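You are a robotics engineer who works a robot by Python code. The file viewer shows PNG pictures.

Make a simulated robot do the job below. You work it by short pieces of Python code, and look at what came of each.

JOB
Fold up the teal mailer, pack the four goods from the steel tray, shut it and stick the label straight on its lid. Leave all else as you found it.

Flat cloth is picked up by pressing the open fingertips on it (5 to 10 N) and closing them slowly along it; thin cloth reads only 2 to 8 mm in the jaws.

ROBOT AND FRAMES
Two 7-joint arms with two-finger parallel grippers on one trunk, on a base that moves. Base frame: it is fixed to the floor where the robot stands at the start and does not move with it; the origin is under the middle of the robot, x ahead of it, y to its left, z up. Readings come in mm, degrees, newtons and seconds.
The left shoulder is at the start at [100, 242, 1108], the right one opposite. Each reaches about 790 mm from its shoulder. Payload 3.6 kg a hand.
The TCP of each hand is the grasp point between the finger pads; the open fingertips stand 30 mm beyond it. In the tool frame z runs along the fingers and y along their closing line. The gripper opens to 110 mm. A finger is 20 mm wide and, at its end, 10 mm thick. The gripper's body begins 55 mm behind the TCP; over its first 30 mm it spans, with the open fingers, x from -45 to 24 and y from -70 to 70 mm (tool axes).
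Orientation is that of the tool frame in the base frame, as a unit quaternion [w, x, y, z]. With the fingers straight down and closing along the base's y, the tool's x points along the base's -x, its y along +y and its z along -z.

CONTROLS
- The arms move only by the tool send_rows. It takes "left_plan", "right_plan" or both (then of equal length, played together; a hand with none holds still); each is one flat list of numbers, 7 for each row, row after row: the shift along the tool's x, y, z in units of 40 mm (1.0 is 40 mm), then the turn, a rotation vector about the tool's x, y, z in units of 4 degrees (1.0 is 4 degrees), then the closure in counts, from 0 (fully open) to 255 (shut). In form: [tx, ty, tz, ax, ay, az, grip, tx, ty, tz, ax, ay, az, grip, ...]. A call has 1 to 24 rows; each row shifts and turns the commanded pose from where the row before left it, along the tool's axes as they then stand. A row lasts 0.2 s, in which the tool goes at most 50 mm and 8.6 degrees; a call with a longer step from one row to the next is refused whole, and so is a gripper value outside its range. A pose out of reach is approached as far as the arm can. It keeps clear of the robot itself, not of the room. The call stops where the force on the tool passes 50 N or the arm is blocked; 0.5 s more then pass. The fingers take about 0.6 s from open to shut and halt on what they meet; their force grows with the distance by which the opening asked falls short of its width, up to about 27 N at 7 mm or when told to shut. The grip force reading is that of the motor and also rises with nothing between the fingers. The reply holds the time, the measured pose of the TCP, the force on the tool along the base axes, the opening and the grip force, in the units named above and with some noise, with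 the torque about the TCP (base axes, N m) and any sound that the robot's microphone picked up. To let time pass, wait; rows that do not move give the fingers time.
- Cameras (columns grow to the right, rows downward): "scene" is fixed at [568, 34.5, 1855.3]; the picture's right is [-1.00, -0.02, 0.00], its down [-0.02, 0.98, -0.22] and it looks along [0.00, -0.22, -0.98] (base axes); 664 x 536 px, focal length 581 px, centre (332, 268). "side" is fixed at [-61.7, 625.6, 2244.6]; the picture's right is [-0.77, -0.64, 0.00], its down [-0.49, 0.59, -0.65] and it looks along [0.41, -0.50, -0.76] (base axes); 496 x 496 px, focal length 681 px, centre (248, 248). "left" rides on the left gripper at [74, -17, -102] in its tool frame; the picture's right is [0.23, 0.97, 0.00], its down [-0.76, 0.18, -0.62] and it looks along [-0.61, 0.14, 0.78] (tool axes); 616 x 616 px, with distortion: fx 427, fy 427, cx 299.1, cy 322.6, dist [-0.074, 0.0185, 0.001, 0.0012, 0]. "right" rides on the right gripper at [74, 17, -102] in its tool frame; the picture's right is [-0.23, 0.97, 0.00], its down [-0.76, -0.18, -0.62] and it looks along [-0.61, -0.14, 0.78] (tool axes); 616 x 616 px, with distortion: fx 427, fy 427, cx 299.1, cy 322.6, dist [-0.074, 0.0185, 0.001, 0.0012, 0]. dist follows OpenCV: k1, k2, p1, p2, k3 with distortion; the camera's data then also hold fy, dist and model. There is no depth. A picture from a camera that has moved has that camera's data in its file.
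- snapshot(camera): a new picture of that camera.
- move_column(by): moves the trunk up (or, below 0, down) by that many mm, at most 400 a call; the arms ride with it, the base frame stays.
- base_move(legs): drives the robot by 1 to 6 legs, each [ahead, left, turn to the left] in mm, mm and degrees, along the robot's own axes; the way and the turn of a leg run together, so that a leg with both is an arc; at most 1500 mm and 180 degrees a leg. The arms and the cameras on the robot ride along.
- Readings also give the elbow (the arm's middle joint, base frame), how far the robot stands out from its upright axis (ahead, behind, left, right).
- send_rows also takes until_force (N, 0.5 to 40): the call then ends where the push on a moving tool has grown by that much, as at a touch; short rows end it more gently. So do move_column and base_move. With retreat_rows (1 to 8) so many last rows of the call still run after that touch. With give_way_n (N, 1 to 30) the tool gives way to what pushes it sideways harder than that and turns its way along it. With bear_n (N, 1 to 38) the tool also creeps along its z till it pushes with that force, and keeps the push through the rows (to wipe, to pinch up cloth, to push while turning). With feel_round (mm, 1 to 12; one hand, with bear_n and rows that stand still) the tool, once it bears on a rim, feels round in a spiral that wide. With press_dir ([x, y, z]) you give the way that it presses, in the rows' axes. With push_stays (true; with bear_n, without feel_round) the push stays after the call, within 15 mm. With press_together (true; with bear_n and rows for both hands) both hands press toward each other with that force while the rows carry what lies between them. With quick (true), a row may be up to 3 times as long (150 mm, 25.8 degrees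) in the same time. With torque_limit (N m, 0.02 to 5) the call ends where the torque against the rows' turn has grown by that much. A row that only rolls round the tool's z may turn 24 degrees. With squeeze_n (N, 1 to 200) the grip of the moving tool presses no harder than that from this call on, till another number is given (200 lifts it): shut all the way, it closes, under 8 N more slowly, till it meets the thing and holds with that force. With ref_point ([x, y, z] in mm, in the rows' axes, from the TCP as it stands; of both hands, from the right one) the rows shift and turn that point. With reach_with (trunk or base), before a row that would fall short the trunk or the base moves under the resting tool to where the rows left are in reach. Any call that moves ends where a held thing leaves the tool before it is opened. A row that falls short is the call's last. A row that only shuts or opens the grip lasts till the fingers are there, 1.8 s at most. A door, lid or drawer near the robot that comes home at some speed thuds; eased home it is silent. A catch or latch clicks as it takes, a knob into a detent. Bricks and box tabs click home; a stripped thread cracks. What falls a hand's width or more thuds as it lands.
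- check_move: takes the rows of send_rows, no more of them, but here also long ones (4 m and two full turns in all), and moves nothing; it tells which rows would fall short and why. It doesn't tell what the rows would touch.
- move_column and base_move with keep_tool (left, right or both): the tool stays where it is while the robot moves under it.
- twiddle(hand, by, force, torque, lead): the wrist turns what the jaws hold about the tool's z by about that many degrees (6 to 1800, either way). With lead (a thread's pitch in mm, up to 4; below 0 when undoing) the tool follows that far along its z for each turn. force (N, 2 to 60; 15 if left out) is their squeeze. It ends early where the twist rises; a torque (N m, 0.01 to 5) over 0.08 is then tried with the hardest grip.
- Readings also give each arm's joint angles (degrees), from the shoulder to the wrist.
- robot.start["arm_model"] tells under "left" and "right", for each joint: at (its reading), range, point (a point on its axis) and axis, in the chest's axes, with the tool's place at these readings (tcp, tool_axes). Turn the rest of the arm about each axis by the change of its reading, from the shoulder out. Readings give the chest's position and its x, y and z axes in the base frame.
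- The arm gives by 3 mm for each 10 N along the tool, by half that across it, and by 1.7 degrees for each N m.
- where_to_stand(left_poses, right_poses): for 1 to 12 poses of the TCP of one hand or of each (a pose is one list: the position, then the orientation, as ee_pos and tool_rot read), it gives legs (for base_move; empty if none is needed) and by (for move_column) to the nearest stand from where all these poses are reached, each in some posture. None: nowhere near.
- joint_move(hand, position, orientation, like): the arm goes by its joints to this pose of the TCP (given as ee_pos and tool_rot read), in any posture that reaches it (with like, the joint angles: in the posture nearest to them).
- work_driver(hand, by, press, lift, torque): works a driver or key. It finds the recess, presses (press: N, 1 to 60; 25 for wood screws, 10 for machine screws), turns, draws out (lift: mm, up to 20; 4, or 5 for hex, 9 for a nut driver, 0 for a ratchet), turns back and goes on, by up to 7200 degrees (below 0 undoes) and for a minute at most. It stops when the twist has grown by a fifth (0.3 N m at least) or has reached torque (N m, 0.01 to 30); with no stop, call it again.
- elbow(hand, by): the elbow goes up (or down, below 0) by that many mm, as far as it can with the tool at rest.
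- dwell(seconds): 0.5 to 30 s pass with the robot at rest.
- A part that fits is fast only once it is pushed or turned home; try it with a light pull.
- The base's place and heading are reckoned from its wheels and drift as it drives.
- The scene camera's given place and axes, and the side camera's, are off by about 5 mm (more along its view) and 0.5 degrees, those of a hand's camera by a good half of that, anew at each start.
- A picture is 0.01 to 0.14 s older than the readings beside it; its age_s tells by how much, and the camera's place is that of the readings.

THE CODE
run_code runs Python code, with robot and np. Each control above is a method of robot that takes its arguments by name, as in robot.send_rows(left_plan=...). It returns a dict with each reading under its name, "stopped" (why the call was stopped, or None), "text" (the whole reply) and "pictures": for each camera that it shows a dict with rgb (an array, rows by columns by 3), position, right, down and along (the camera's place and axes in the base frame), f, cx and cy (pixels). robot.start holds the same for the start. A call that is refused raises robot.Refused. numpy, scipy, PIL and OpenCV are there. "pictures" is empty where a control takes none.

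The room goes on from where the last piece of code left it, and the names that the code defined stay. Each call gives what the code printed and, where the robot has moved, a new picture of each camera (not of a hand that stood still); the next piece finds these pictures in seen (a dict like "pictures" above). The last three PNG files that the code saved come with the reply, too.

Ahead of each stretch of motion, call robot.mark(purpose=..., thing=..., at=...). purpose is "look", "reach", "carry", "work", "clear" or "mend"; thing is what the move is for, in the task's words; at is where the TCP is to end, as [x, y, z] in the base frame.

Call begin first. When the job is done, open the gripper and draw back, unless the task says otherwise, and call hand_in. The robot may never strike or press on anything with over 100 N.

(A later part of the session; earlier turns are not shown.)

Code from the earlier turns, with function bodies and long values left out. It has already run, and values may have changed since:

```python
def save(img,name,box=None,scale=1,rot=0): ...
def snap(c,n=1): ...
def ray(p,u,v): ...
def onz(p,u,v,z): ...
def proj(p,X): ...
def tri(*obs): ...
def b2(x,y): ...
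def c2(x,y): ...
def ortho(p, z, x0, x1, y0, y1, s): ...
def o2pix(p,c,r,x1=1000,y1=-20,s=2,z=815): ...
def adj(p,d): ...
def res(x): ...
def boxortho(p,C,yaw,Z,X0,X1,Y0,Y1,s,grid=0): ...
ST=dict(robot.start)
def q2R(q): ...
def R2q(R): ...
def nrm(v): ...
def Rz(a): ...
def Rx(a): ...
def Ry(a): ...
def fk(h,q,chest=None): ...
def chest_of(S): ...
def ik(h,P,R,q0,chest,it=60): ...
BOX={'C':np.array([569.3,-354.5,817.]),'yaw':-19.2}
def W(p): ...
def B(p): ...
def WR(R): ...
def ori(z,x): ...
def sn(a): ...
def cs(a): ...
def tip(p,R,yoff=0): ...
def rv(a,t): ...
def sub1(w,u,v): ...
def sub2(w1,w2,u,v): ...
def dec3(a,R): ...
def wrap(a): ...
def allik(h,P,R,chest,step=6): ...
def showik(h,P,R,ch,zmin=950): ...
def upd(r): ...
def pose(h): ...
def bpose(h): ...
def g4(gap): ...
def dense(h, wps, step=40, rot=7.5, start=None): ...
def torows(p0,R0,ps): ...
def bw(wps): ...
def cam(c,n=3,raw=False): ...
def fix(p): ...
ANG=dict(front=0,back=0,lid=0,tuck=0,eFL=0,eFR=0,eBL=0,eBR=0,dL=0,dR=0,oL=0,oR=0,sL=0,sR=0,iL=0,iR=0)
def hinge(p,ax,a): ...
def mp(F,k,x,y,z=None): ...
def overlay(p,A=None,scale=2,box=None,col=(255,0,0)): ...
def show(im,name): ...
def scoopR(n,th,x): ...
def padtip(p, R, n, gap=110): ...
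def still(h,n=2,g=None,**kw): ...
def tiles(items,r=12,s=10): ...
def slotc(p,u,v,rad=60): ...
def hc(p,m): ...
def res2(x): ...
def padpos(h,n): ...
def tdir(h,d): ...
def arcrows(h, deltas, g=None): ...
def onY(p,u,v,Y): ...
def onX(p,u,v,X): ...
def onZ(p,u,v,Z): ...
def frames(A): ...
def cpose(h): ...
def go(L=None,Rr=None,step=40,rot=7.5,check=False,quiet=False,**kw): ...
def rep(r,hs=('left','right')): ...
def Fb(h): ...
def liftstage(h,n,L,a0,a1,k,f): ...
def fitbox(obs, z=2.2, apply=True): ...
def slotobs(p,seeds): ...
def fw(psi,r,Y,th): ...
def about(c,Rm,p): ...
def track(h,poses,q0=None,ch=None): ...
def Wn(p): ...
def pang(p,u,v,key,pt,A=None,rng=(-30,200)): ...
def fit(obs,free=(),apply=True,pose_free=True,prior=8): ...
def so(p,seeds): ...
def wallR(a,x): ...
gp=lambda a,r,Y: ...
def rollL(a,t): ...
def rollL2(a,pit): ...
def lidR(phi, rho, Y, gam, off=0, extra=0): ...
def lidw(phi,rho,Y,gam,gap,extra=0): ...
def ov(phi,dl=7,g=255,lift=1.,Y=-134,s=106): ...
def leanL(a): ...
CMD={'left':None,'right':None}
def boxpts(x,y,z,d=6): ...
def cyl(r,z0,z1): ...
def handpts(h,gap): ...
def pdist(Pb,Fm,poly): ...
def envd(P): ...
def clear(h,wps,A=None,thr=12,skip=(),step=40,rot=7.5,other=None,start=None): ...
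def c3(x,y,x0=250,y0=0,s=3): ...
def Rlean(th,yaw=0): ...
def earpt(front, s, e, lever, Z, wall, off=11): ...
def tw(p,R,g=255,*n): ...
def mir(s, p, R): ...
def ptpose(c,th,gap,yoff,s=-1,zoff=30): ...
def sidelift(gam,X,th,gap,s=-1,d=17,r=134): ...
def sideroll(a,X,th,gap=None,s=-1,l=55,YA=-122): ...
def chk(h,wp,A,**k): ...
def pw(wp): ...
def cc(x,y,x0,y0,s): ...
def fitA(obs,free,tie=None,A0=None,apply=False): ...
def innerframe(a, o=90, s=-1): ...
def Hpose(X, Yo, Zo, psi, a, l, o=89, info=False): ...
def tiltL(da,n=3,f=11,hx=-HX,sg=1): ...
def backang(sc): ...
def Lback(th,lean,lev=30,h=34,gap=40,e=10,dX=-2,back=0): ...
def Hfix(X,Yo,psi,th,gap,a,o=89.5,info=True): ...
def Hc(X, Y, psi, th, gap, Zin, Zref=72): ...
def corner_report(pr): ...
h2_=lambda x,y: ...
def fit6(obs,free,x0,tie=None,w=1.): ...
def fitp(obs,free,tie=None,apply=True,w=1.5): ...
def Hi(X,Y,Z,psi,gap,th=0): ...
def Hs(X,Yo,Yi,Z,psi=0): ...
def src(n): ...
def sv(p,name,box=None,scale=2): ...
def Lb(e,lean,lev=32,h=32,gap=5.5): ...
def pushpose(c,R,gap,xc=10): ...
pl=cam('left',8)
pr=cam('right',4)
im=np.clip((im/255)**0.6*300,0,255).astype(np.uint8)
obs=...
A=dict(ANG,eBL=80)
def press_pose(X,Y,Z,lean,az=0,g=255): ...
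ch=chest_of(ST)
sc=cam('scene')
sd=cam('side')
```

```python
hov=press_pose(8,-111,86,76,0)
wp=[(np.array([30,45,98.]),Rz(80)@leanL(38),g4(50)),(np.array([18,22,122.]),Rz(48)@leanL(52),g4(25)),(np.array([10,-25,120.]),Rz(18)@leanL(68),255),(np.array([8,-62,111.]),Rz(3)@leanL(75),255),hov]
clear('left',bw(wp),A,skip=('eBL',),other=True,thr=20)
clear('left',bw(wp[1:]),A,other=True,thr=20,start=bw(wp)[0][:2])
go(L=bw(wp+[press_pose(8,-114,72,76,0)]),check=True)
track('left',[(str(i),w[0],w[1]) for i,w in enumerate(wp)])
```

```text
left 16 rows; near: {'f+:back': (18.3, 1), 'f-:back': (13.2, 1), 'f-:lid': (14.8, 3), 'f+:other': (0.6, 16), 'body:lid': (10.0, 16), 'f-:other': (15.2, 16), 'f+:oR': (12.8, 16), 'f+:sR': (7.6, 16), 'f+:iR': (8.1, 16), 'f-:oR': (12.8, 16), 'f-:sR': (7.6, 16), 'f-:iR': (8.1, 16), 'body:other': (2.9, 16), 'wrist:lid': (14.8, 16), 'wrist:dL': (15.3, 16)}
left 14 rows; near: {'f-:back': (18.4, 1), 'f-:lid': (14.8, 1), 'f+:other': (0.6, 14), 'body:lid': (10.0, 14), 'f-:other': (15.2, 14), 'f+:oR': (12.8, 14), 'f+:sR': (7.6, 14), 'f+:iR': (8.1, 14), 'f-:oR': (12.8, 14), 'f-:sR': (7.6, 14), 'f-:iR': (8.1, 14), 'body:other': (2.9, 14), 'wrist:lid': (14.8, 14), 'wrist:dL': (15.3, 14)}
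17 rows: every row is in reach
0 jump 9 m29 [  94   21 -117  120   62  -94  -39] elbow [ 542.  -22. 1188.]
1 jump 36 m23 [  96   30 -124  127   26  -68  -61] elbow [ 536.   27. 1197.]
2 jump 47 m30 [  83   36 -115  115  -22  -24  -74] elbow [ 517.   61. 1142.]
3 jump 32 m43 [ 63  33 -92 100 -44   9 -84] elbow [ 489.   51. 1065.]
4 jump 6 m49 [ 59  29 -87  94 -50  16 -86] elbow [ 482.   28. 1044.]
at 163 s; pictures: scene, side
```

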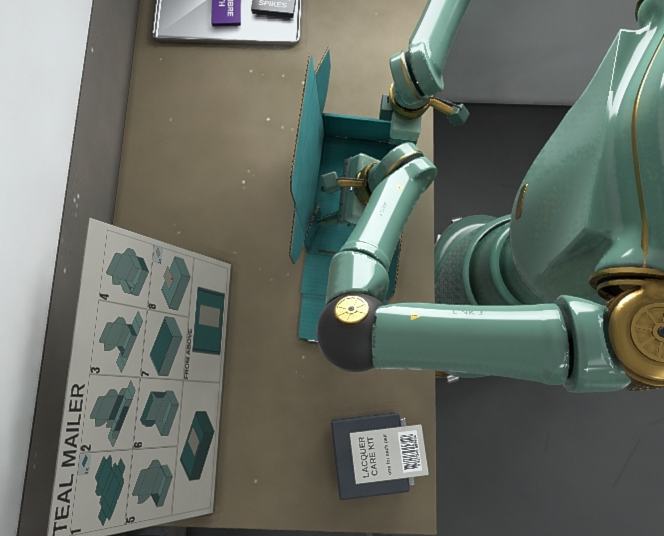

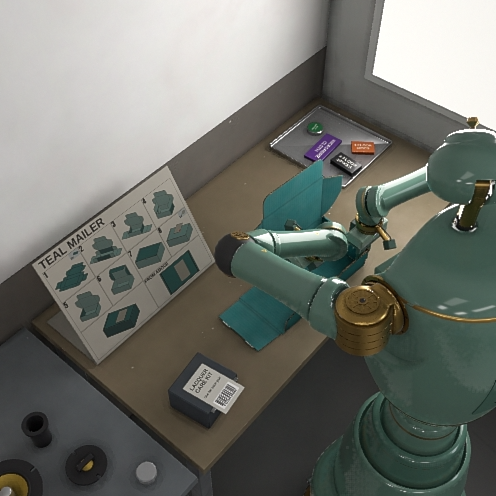

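```python
hov=press_pose(6,-104,87,76,0)
wp[3]=(np.array([6,-55,111.]),Rz(3)@leanL(75),255); wp[4]=hov
robot.mark(purpose='reach',thing='mailer right side wall',at=list(map(float,W(hov[0]))))
r=go(L=bw(wp))
ANG['eBL']=80
sc=cam('scene'); pl=cam('left',5)
show(overlay(sc,scale=4,box=(260,30,470,380)),'a.png'); show(overlay(pl),'b.png')
im=pl['rgb'].astype(float); im=np.clip((im/255)**0.6*280,0,255).astype(np.uint8); save(im,'c.png',None,2)
```

```text
t 166.2 stopped: None
left Btcp [  7.4 -77.6 100.7] tip [   7.5 -106.6   93.2] z [ 0.   -0.97 -0.25] x [-0.   -0.25  0.97] F [ 0.1 -0.9 -1.3] M [-0.05 -0.    0.  ] gap 0.0 20.9 q [ 57  30 -84  95 -56  17 -82]
  > stops so far: 1, the hardest at 54 N
at 166 s; pictures: scene, left, side, a.png, b.png, c.png
```

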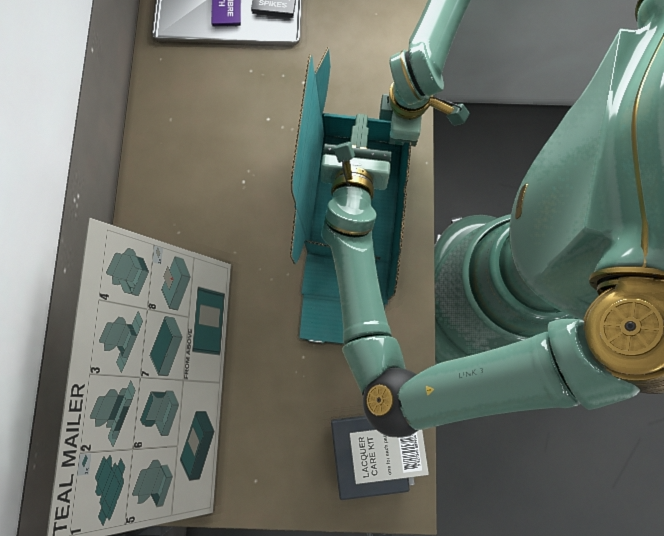

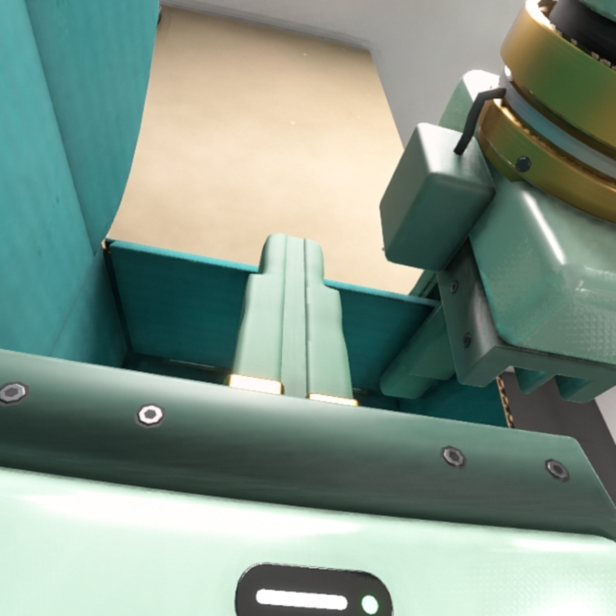

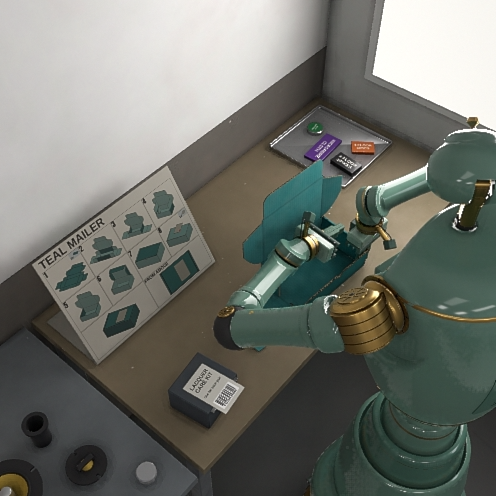

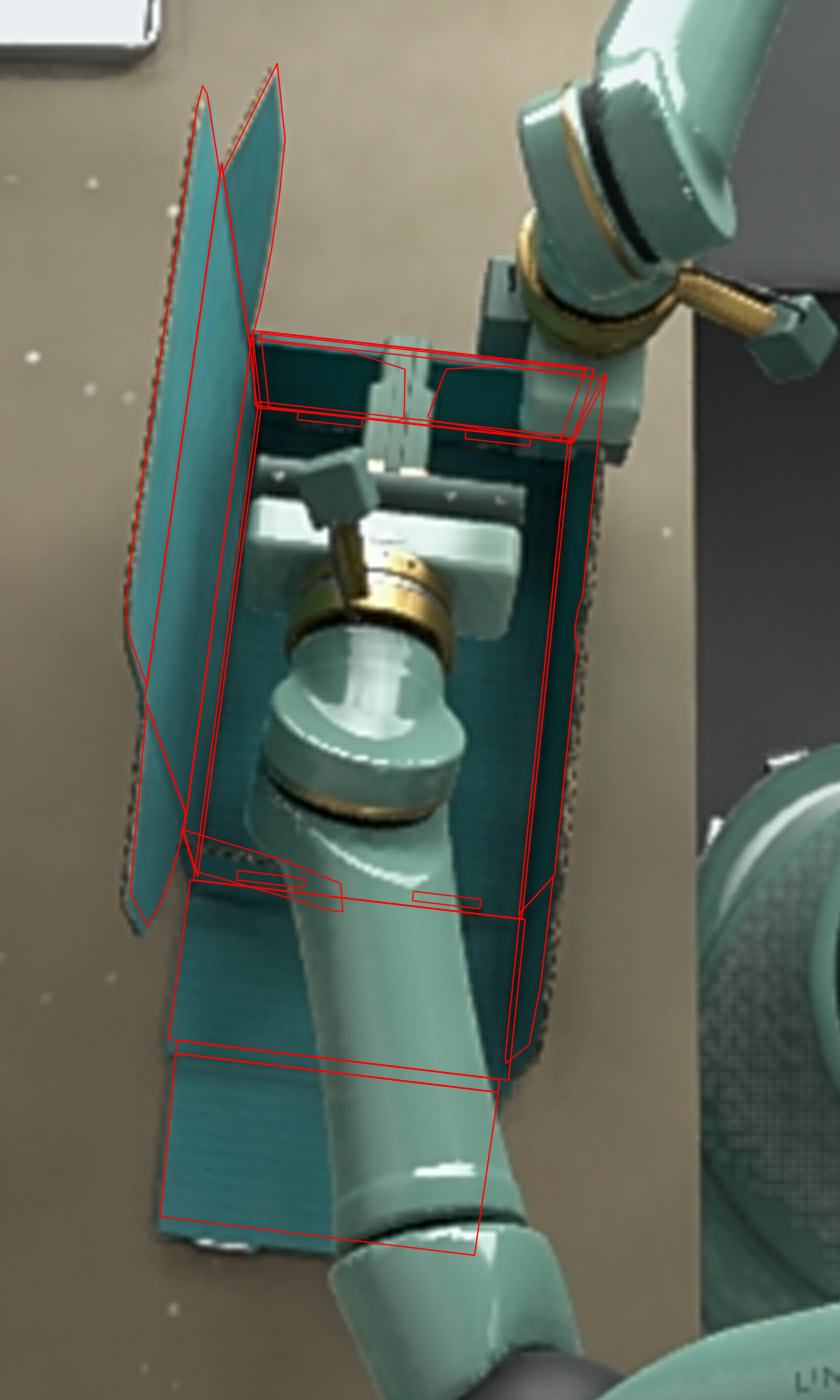

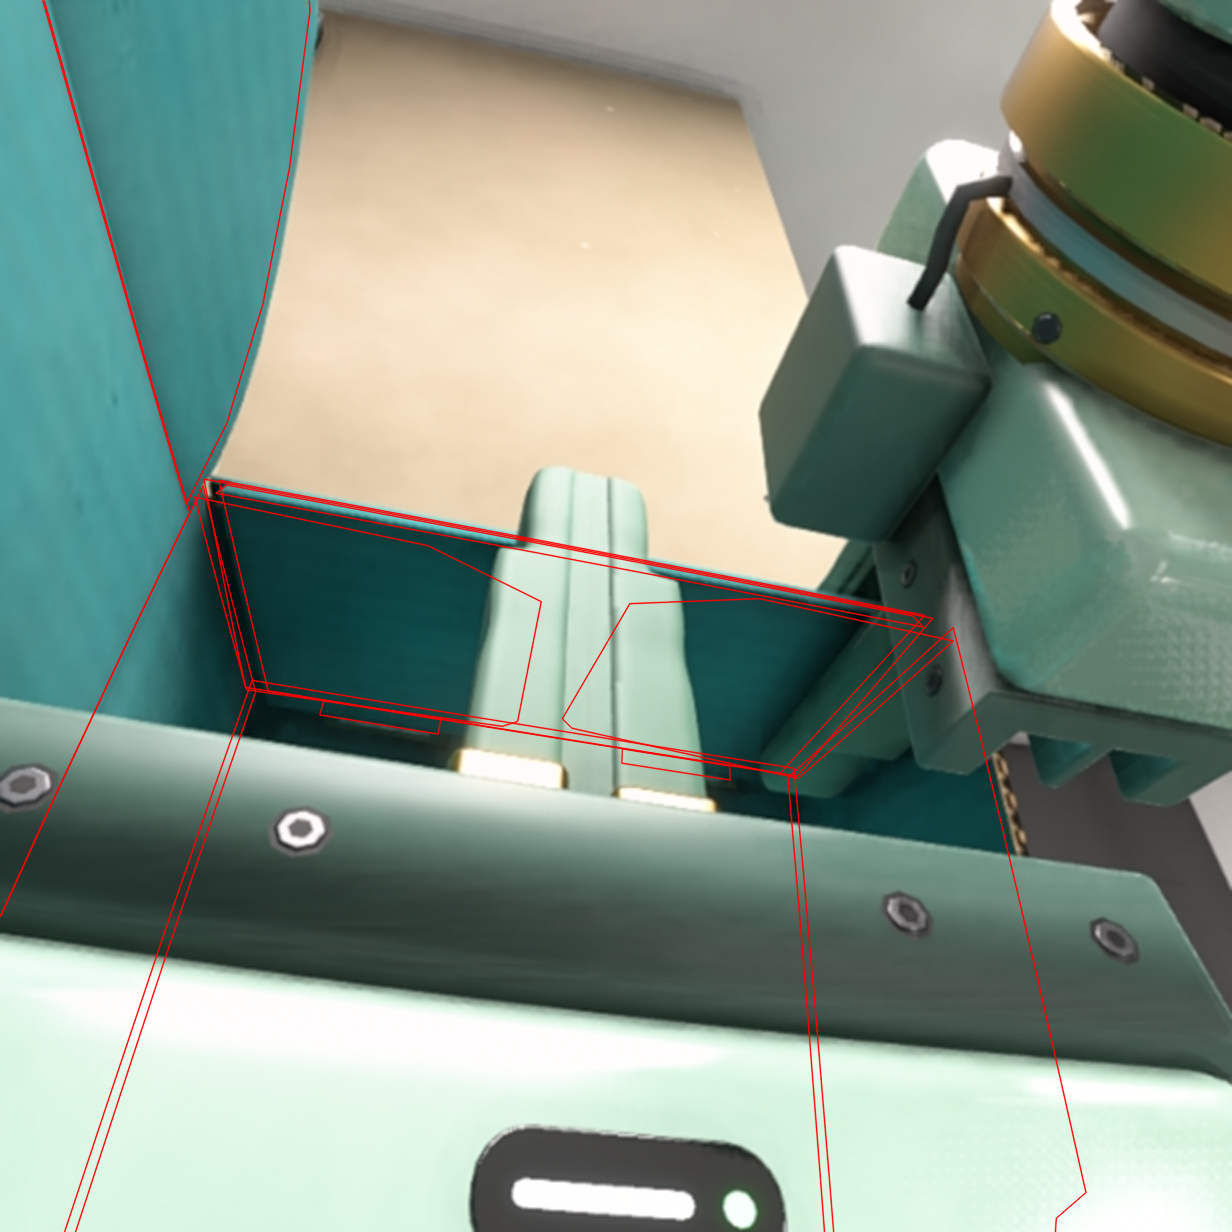

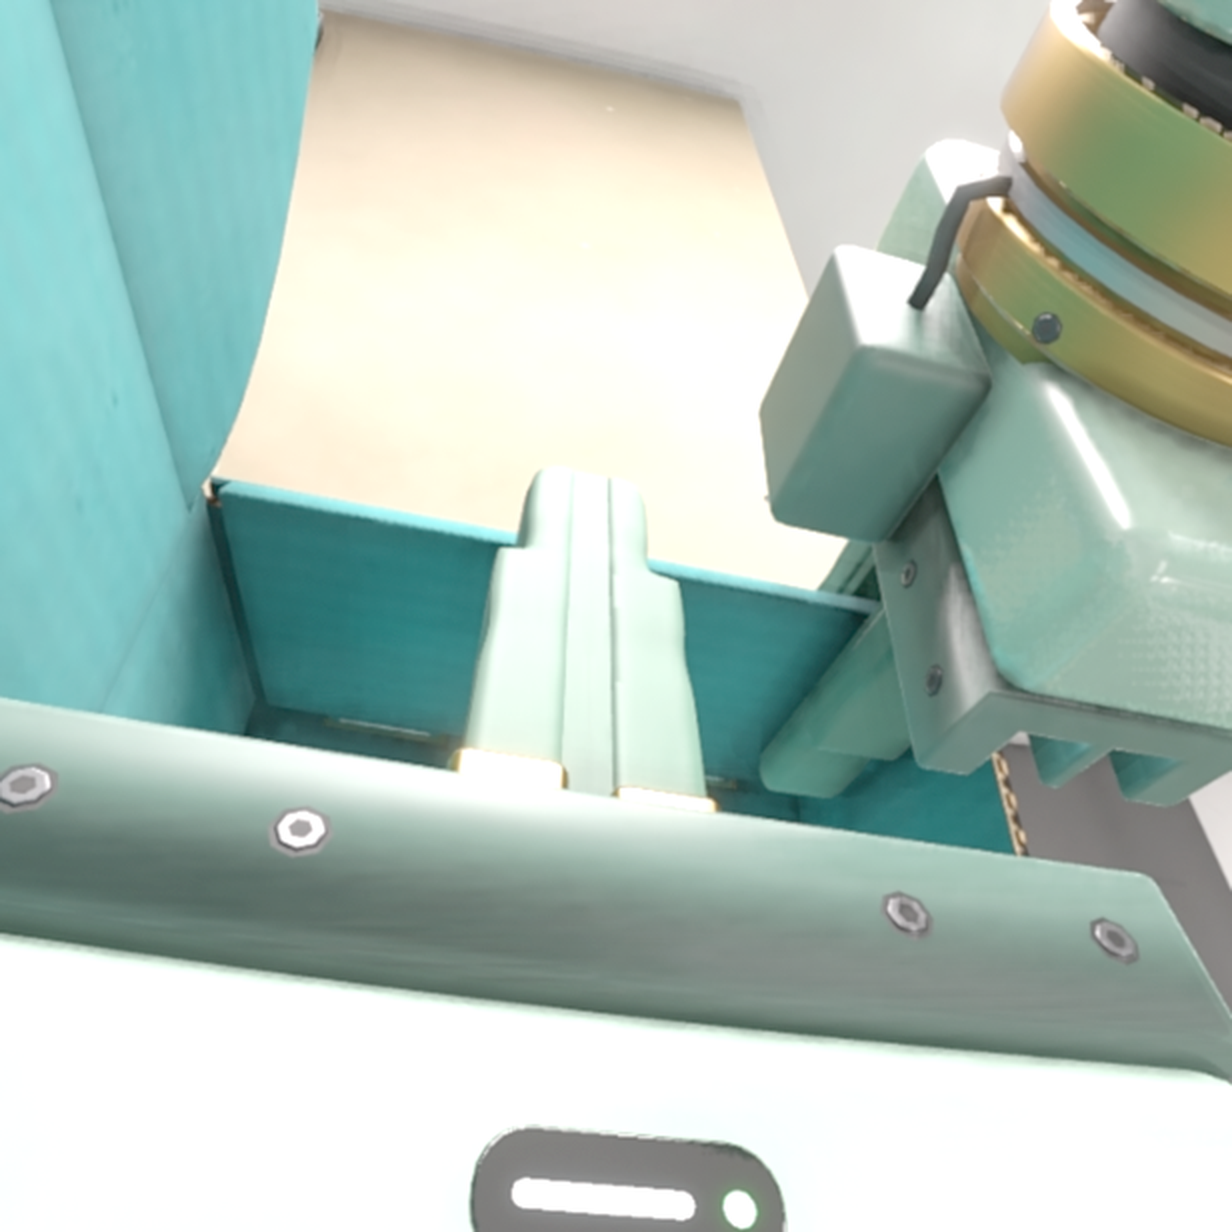

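```python
save(im,'a.png',(90,220,270,390),7)
for u,v in ((326,720),(440,741),(738,789)): print('slot',onZ(pl,*h2_(u,v),2).round(1))
for u,v in ((300,497),(300,507),(750,577),(750,590)): print('spine',onZ(pl,*h2_(u,v),78.5).round(1))
print(onZ(pl,*h2_(265,706),4).round(1), B(pl['position']), B(cpose('left')[0]))
```

```text
slot [  54.  -111.2    2. ]
slot [  24.  -110.4    2. ]
slot [ -58.3 -109.9    2. ]
spine [  57.2 -114.8   78.5]
spine [  56.5 -112.2   78.5]
spine [ -33.4 -116.3   78.5]
spine [ -33.2 -112.7   78.5]
[  69.5 -111.2    4. ] [ 19.37   2.3  201.3 ] [  6.   -77.31 103.96]
at 166 s; pictures: a.png
```

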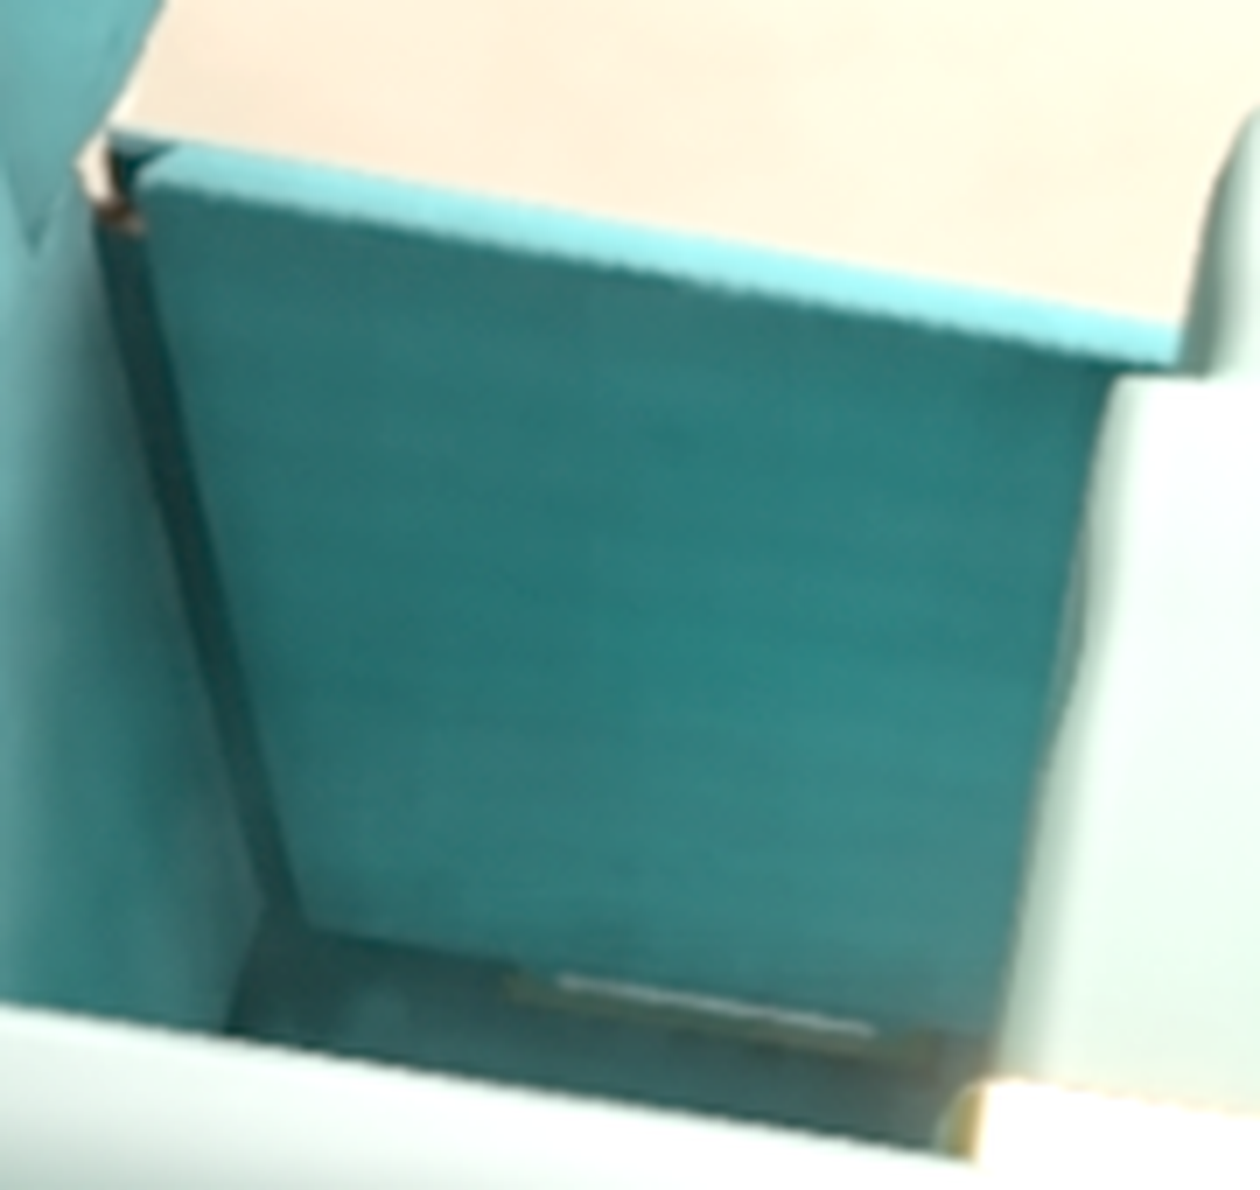

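```python
pc,Rc=cpose('left'); pb=B(pc); Rb=Rz(-BOX['yaw'])@Rc
robot.mark(purpose='work',thing='mailer right side wall',at=list(map(float,W(pb+[0,-11.5,-7]))))
r=go(L=bw([(pb+[0,-11.5,0],Rb,255,2)]))
r=still('right',2,squeeze_n=8)
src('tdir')
r=still('left',6,bear_n=20,press_dir=tdir('left',[0,0,-1]) if True else None,push_stays=True)
CMD['left']=None
rep(r,('right',))
pl=cam('left',5); pr=cam('right',4)
im=pl['rgb'].astype(float); im=np.clip((im/255)**0.6*280,0,255).astype(np.uint8); save(im,'a.png',(60,220,460,440),3.5)
save(pr['rgb'],'b.png',(200,190,400,420),5)
```

```text
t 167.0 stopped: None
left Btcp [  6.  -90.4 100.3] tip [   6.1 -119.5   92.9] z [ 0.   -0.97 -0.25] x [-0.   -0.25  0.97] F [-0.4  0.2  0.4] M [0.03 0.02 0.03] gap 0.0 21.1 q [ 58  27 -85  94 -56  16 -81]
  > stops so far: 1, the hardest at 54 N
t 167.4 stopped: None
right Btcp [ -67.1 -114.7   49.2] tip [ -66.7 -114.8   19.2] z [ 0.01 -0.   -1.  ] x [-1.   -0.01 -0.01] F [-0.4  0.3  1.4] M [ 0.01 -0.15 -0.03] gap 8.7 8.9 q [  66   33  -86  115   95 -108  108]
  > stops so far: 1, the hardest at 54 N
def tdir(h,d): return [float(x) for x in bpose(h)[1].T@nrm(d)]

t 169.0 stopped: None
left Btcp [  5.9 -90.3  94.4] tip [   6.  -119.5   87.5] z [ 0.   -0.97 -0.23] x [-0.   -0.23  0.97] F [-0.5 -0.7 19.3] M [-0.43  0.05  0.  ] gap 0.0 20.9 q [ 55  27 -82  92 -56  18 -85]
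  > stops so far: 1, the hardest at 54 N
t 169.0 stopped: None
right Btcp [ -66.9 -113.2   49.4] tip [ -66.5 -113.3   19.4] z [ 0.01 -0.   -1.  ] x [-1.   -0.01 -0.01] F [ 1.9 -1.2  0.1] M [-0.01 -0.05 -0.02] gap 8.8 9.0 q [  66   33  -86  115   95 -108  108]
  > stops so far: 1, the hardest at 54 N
at 169 s; pictures: scene, left, side, a.png, b.png
```

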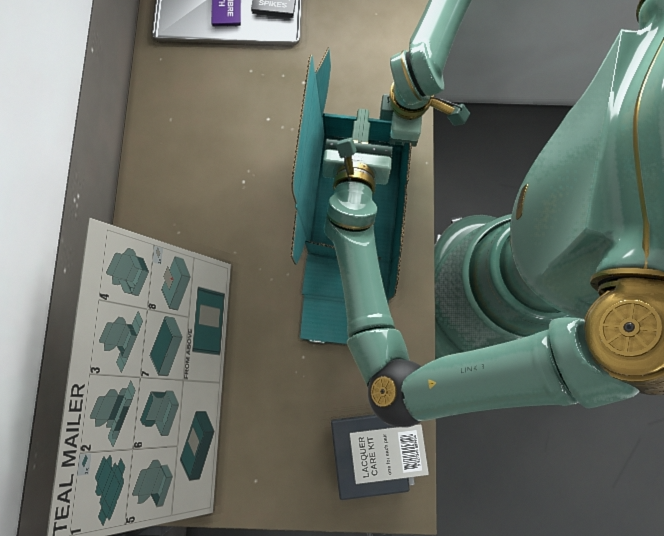

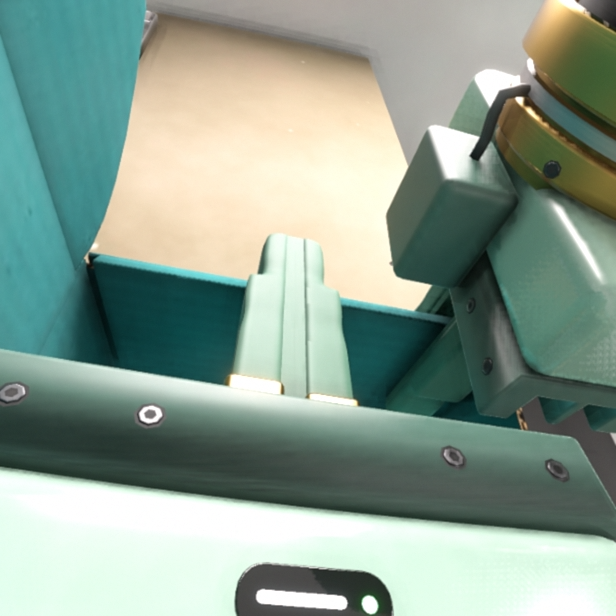

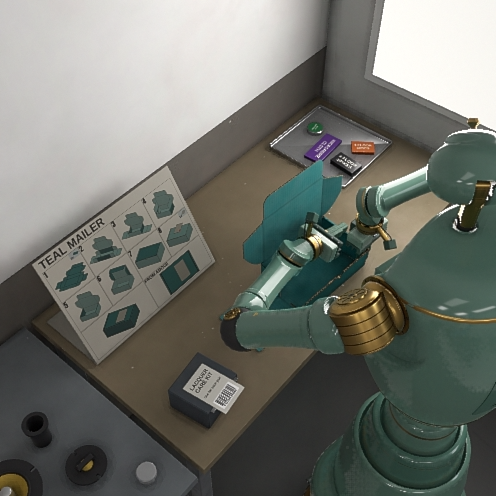

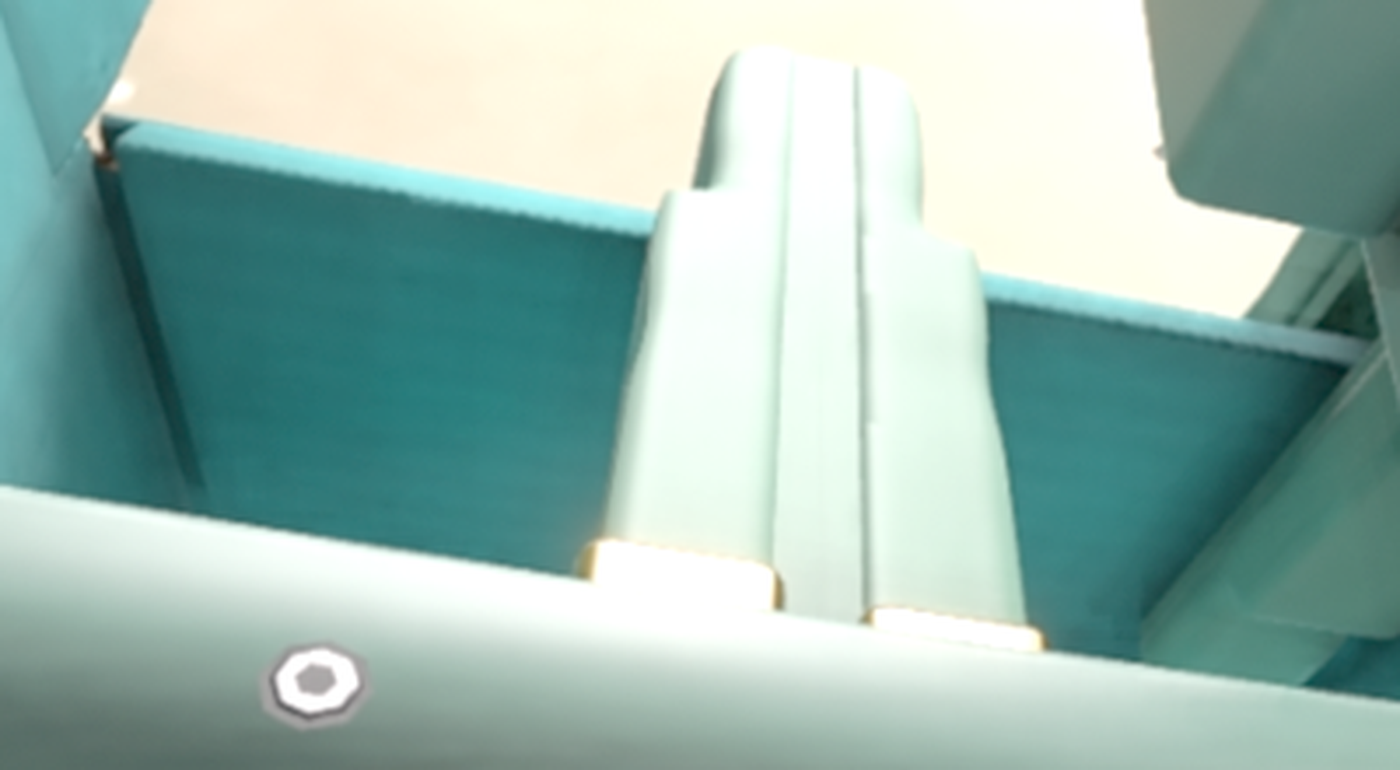

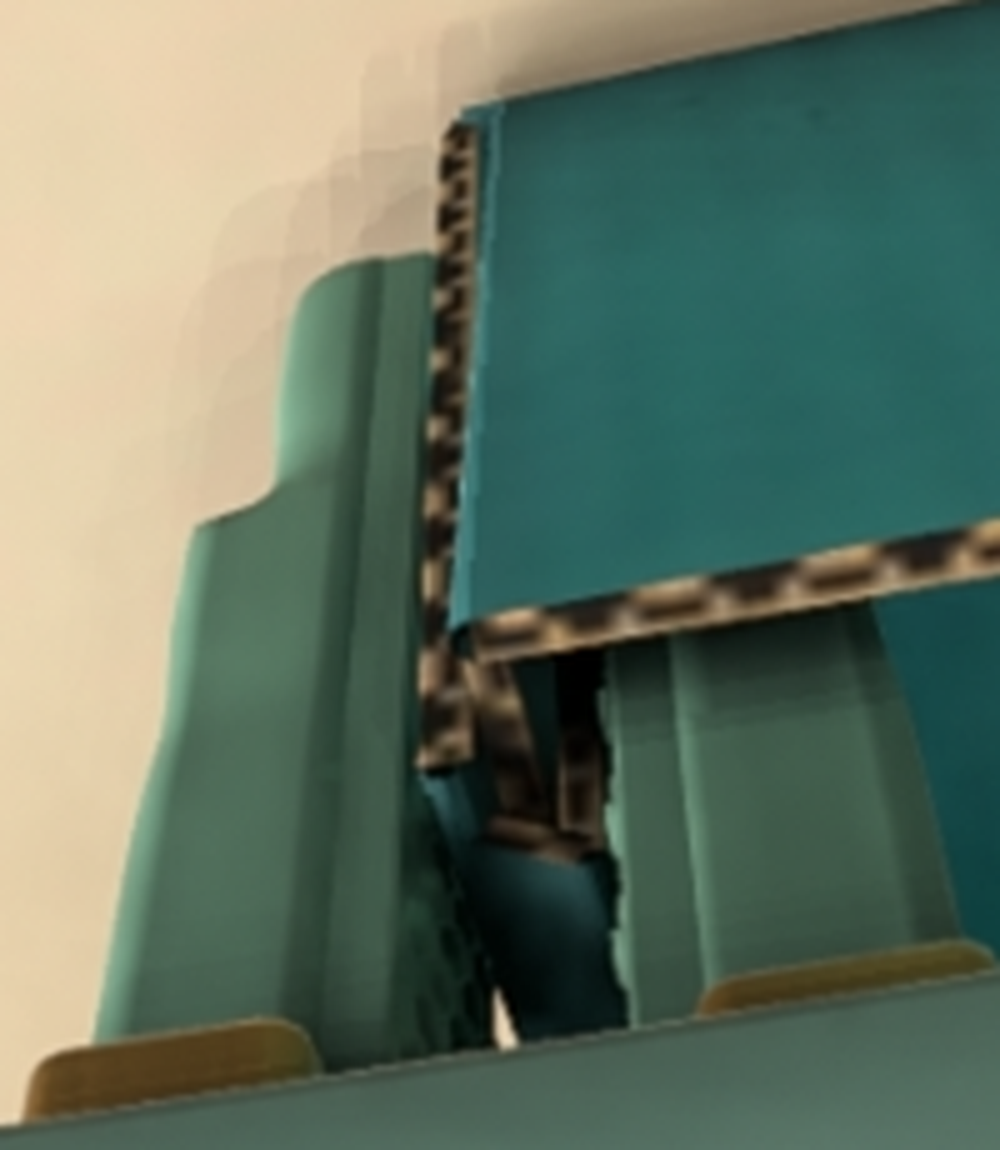

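```python
CMD['right']=None
pb,Rb=bpose('right')
robot.mark(purpose='work',thing='mailer right side wall',at=list(map(float,W(pb+[6,0,0]))))
go(Rr=bw([(pb+[7,0,0],Rb,255,4)]),check=True)
r=go(Rr=bw([(pb,Rb,255,1),(pb+[7,0,0],Rb,255,4)]),squeeze_n=4)
rep(r,('left',))
pl=cam('left',5); pr=cam('right',4)
im=pl['rgb'].astype(float); im=np.clip((im/255)**0.6*280,0,255).astype(np.uint8); save(im,'a.png',(60,220,460,440),3.5)
save(pr['rgb'],'b.png',(200,170,400,400),5)
```

```text
4 rows: every row is in reach
t 170.3 stopped: None
right Btcp [ -64.1 -113.1   47.7] tip [ -64.  -113.3   17.7] z [ 0.   -0.01 -1.  ] x [-1.   -0.01 -0.  ] F [-5.2 -2.8  0.7] M [-0.07  0.06 -0.08] gap 9.5 4.1 q [  66   33  -86  114   96 -108  107]
  > stops so far: 1, the hardest at 54 N
t 170.3 stopped: None
left Btcp [  5.8 -90.9  93.5] tip [   5.9 -120.1   86.7] z [ 0.   -0.97 -0.23] x [-0.01 -0.23  0.97] F [-0.6  3.  19.5] M [-0.36  0.06  0.01] gap 0.0 21.2 q [ 55  26 -82  92 -56  18 -85]
  > stops so far: 1, the hardest at 54 N
at 171 s; pictures: scene, right, side, a.png, b.png
```

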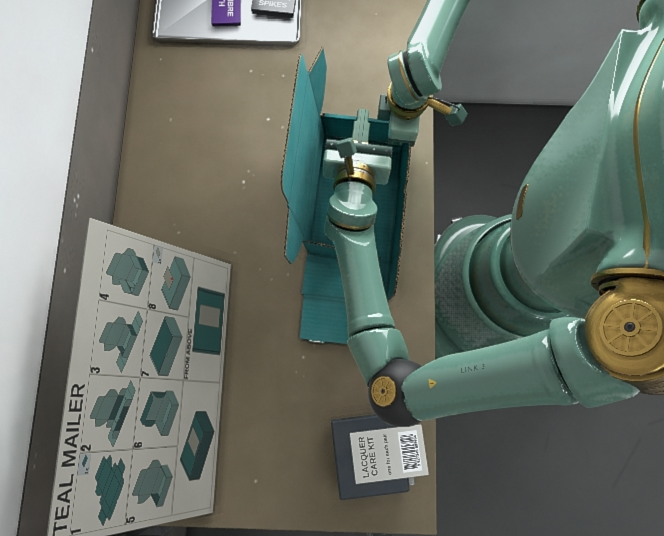

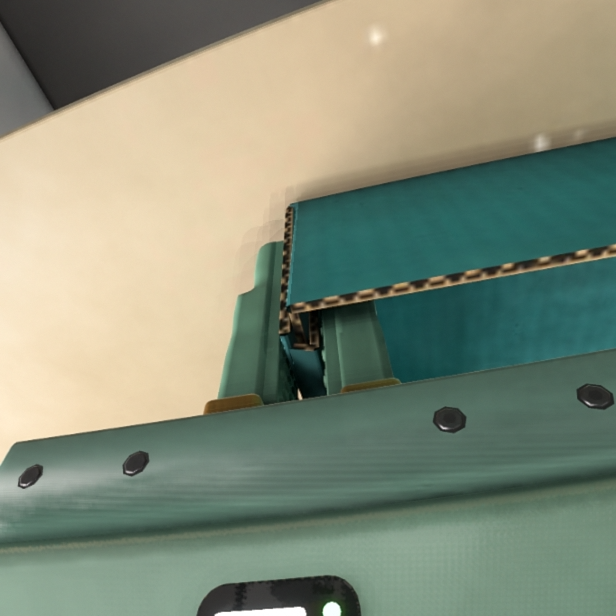

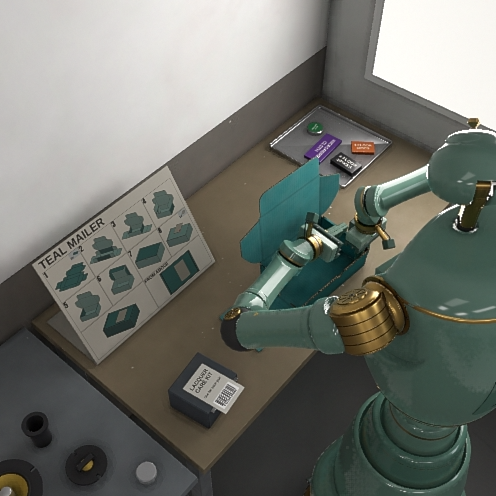

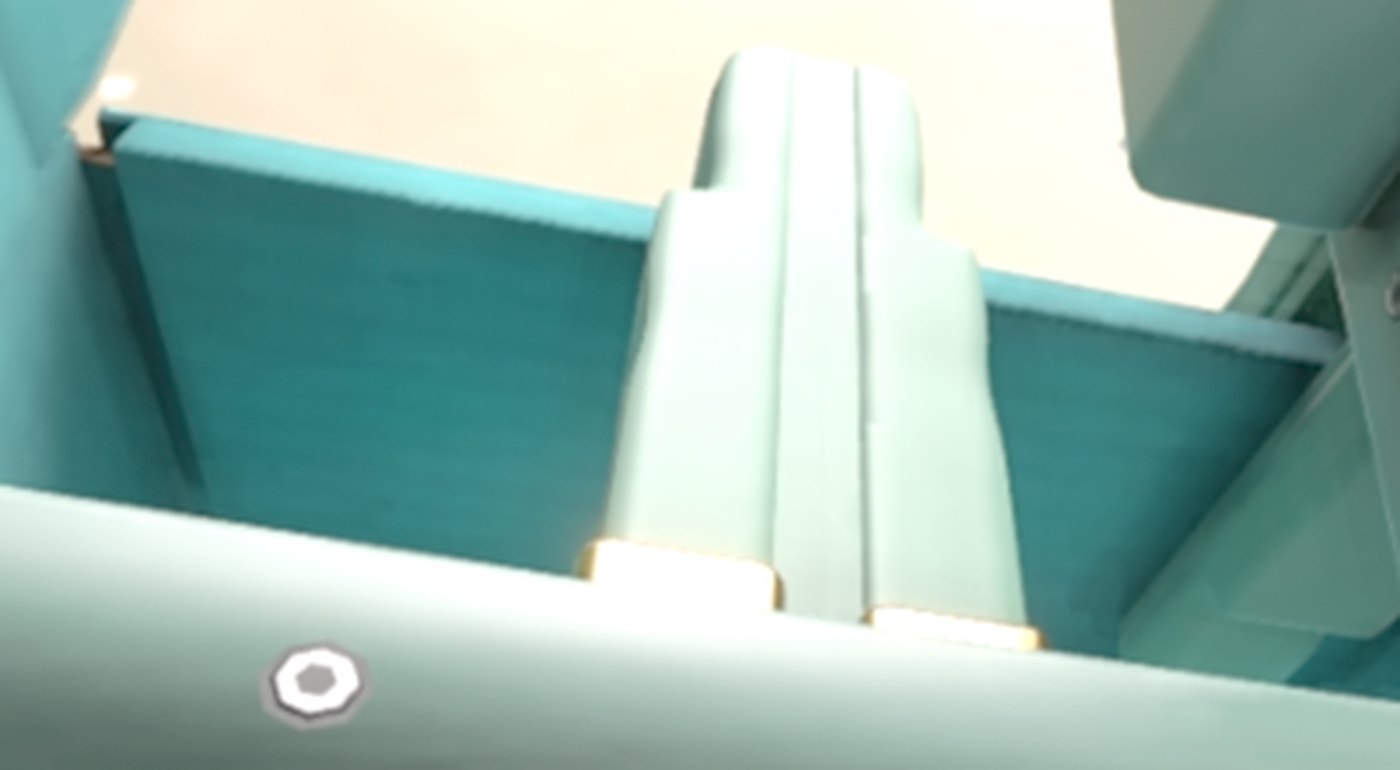

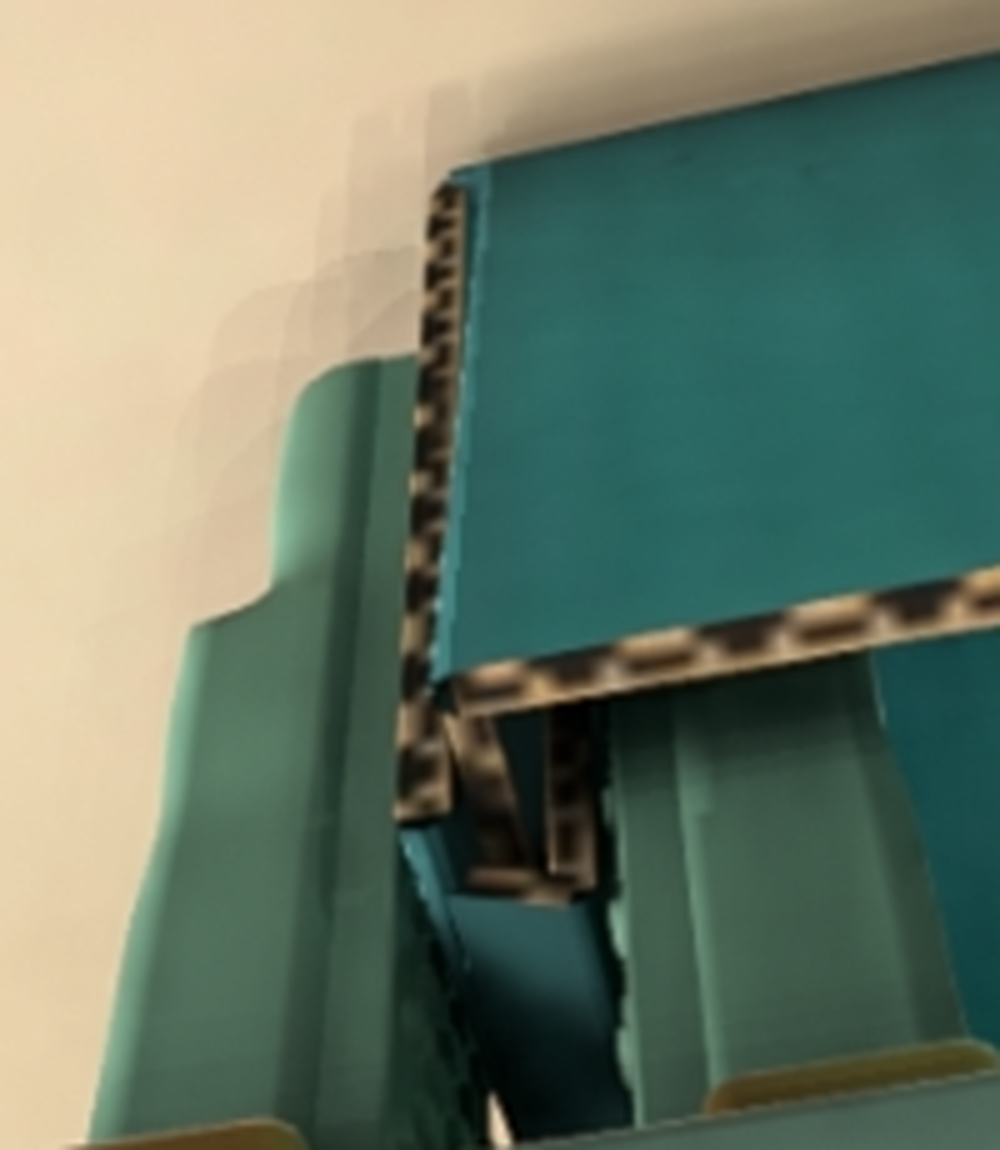

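```python
print(r['text'])
sc=cam('scene',10); sd=cam('side',10)
def br(p,g=0.6,k=280): return np.clip((p['rgb'].astype(float)/255)**g*k,0,255).astype(np.uint8)
save(br(sc,.55,330),'a.png',(310,100,420,160),12); save(br(sd,.55,330),'b.png',(300,195,390,285),12)
pr=cam('right',10); save(br(pr,.7,300),'c.png',(265,290,345,380),14)
```

```text
clock: 170.3
left_ee_pos: [525.6, -433.9, 914.8]
left_tool_rot: [-0.458, -0.525, 0.581, -0.419]
left_force: [-0.3, 3.0, 19.5]
left_still pressing with: 20
left_wrist_torque: [-0.35, 0.09, 0.01]
left_finger_gap: 0.0
left_finger_force: 21.2
left_joint angles: [54.7, 26.5, -82.0, 91.8, -55.8, 18.5, -85.0]
left_elbow: [468.9, 21.5, 1023.5]
right_ee_pos: [453.8, -449.2, 869.0]
right_tool_rot: [0.002, 0.045, 0.999, -0.003]
right_force: [-5.5, -2.3, 0.7]
right_wrist_torque: [-0.06, 0.07, -0.08]
right_finger_gap: 9.5
right_finger_force: 4.1
right_joint angles: [66.5, 32.7, -86.1, 114.0, 95.8, -107.8, 107.0]
right_elbow: [322.0, -704.4, 1078.9]
right joints allow a turn about the tool's z of: [60.0, -280.0]
trunk travel left (down, up): [-335.0, 428.0]
robot x, y, heading: [113.2, -258.6, -13.2]
stands out: [490.0, 304.0, 422.0, 446.0]
chest position: [154.0, -269.1, 1220.9]
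chest axes: [[0.9662, -0.2295, -0.1175], [0.2311, 0.9729, -0.0001], [0.1143, -0.027, 0.9931]]
stops so far: 1, the hardest at 54 N
at 171 s; pictures: a.png, b.png, c.png
```

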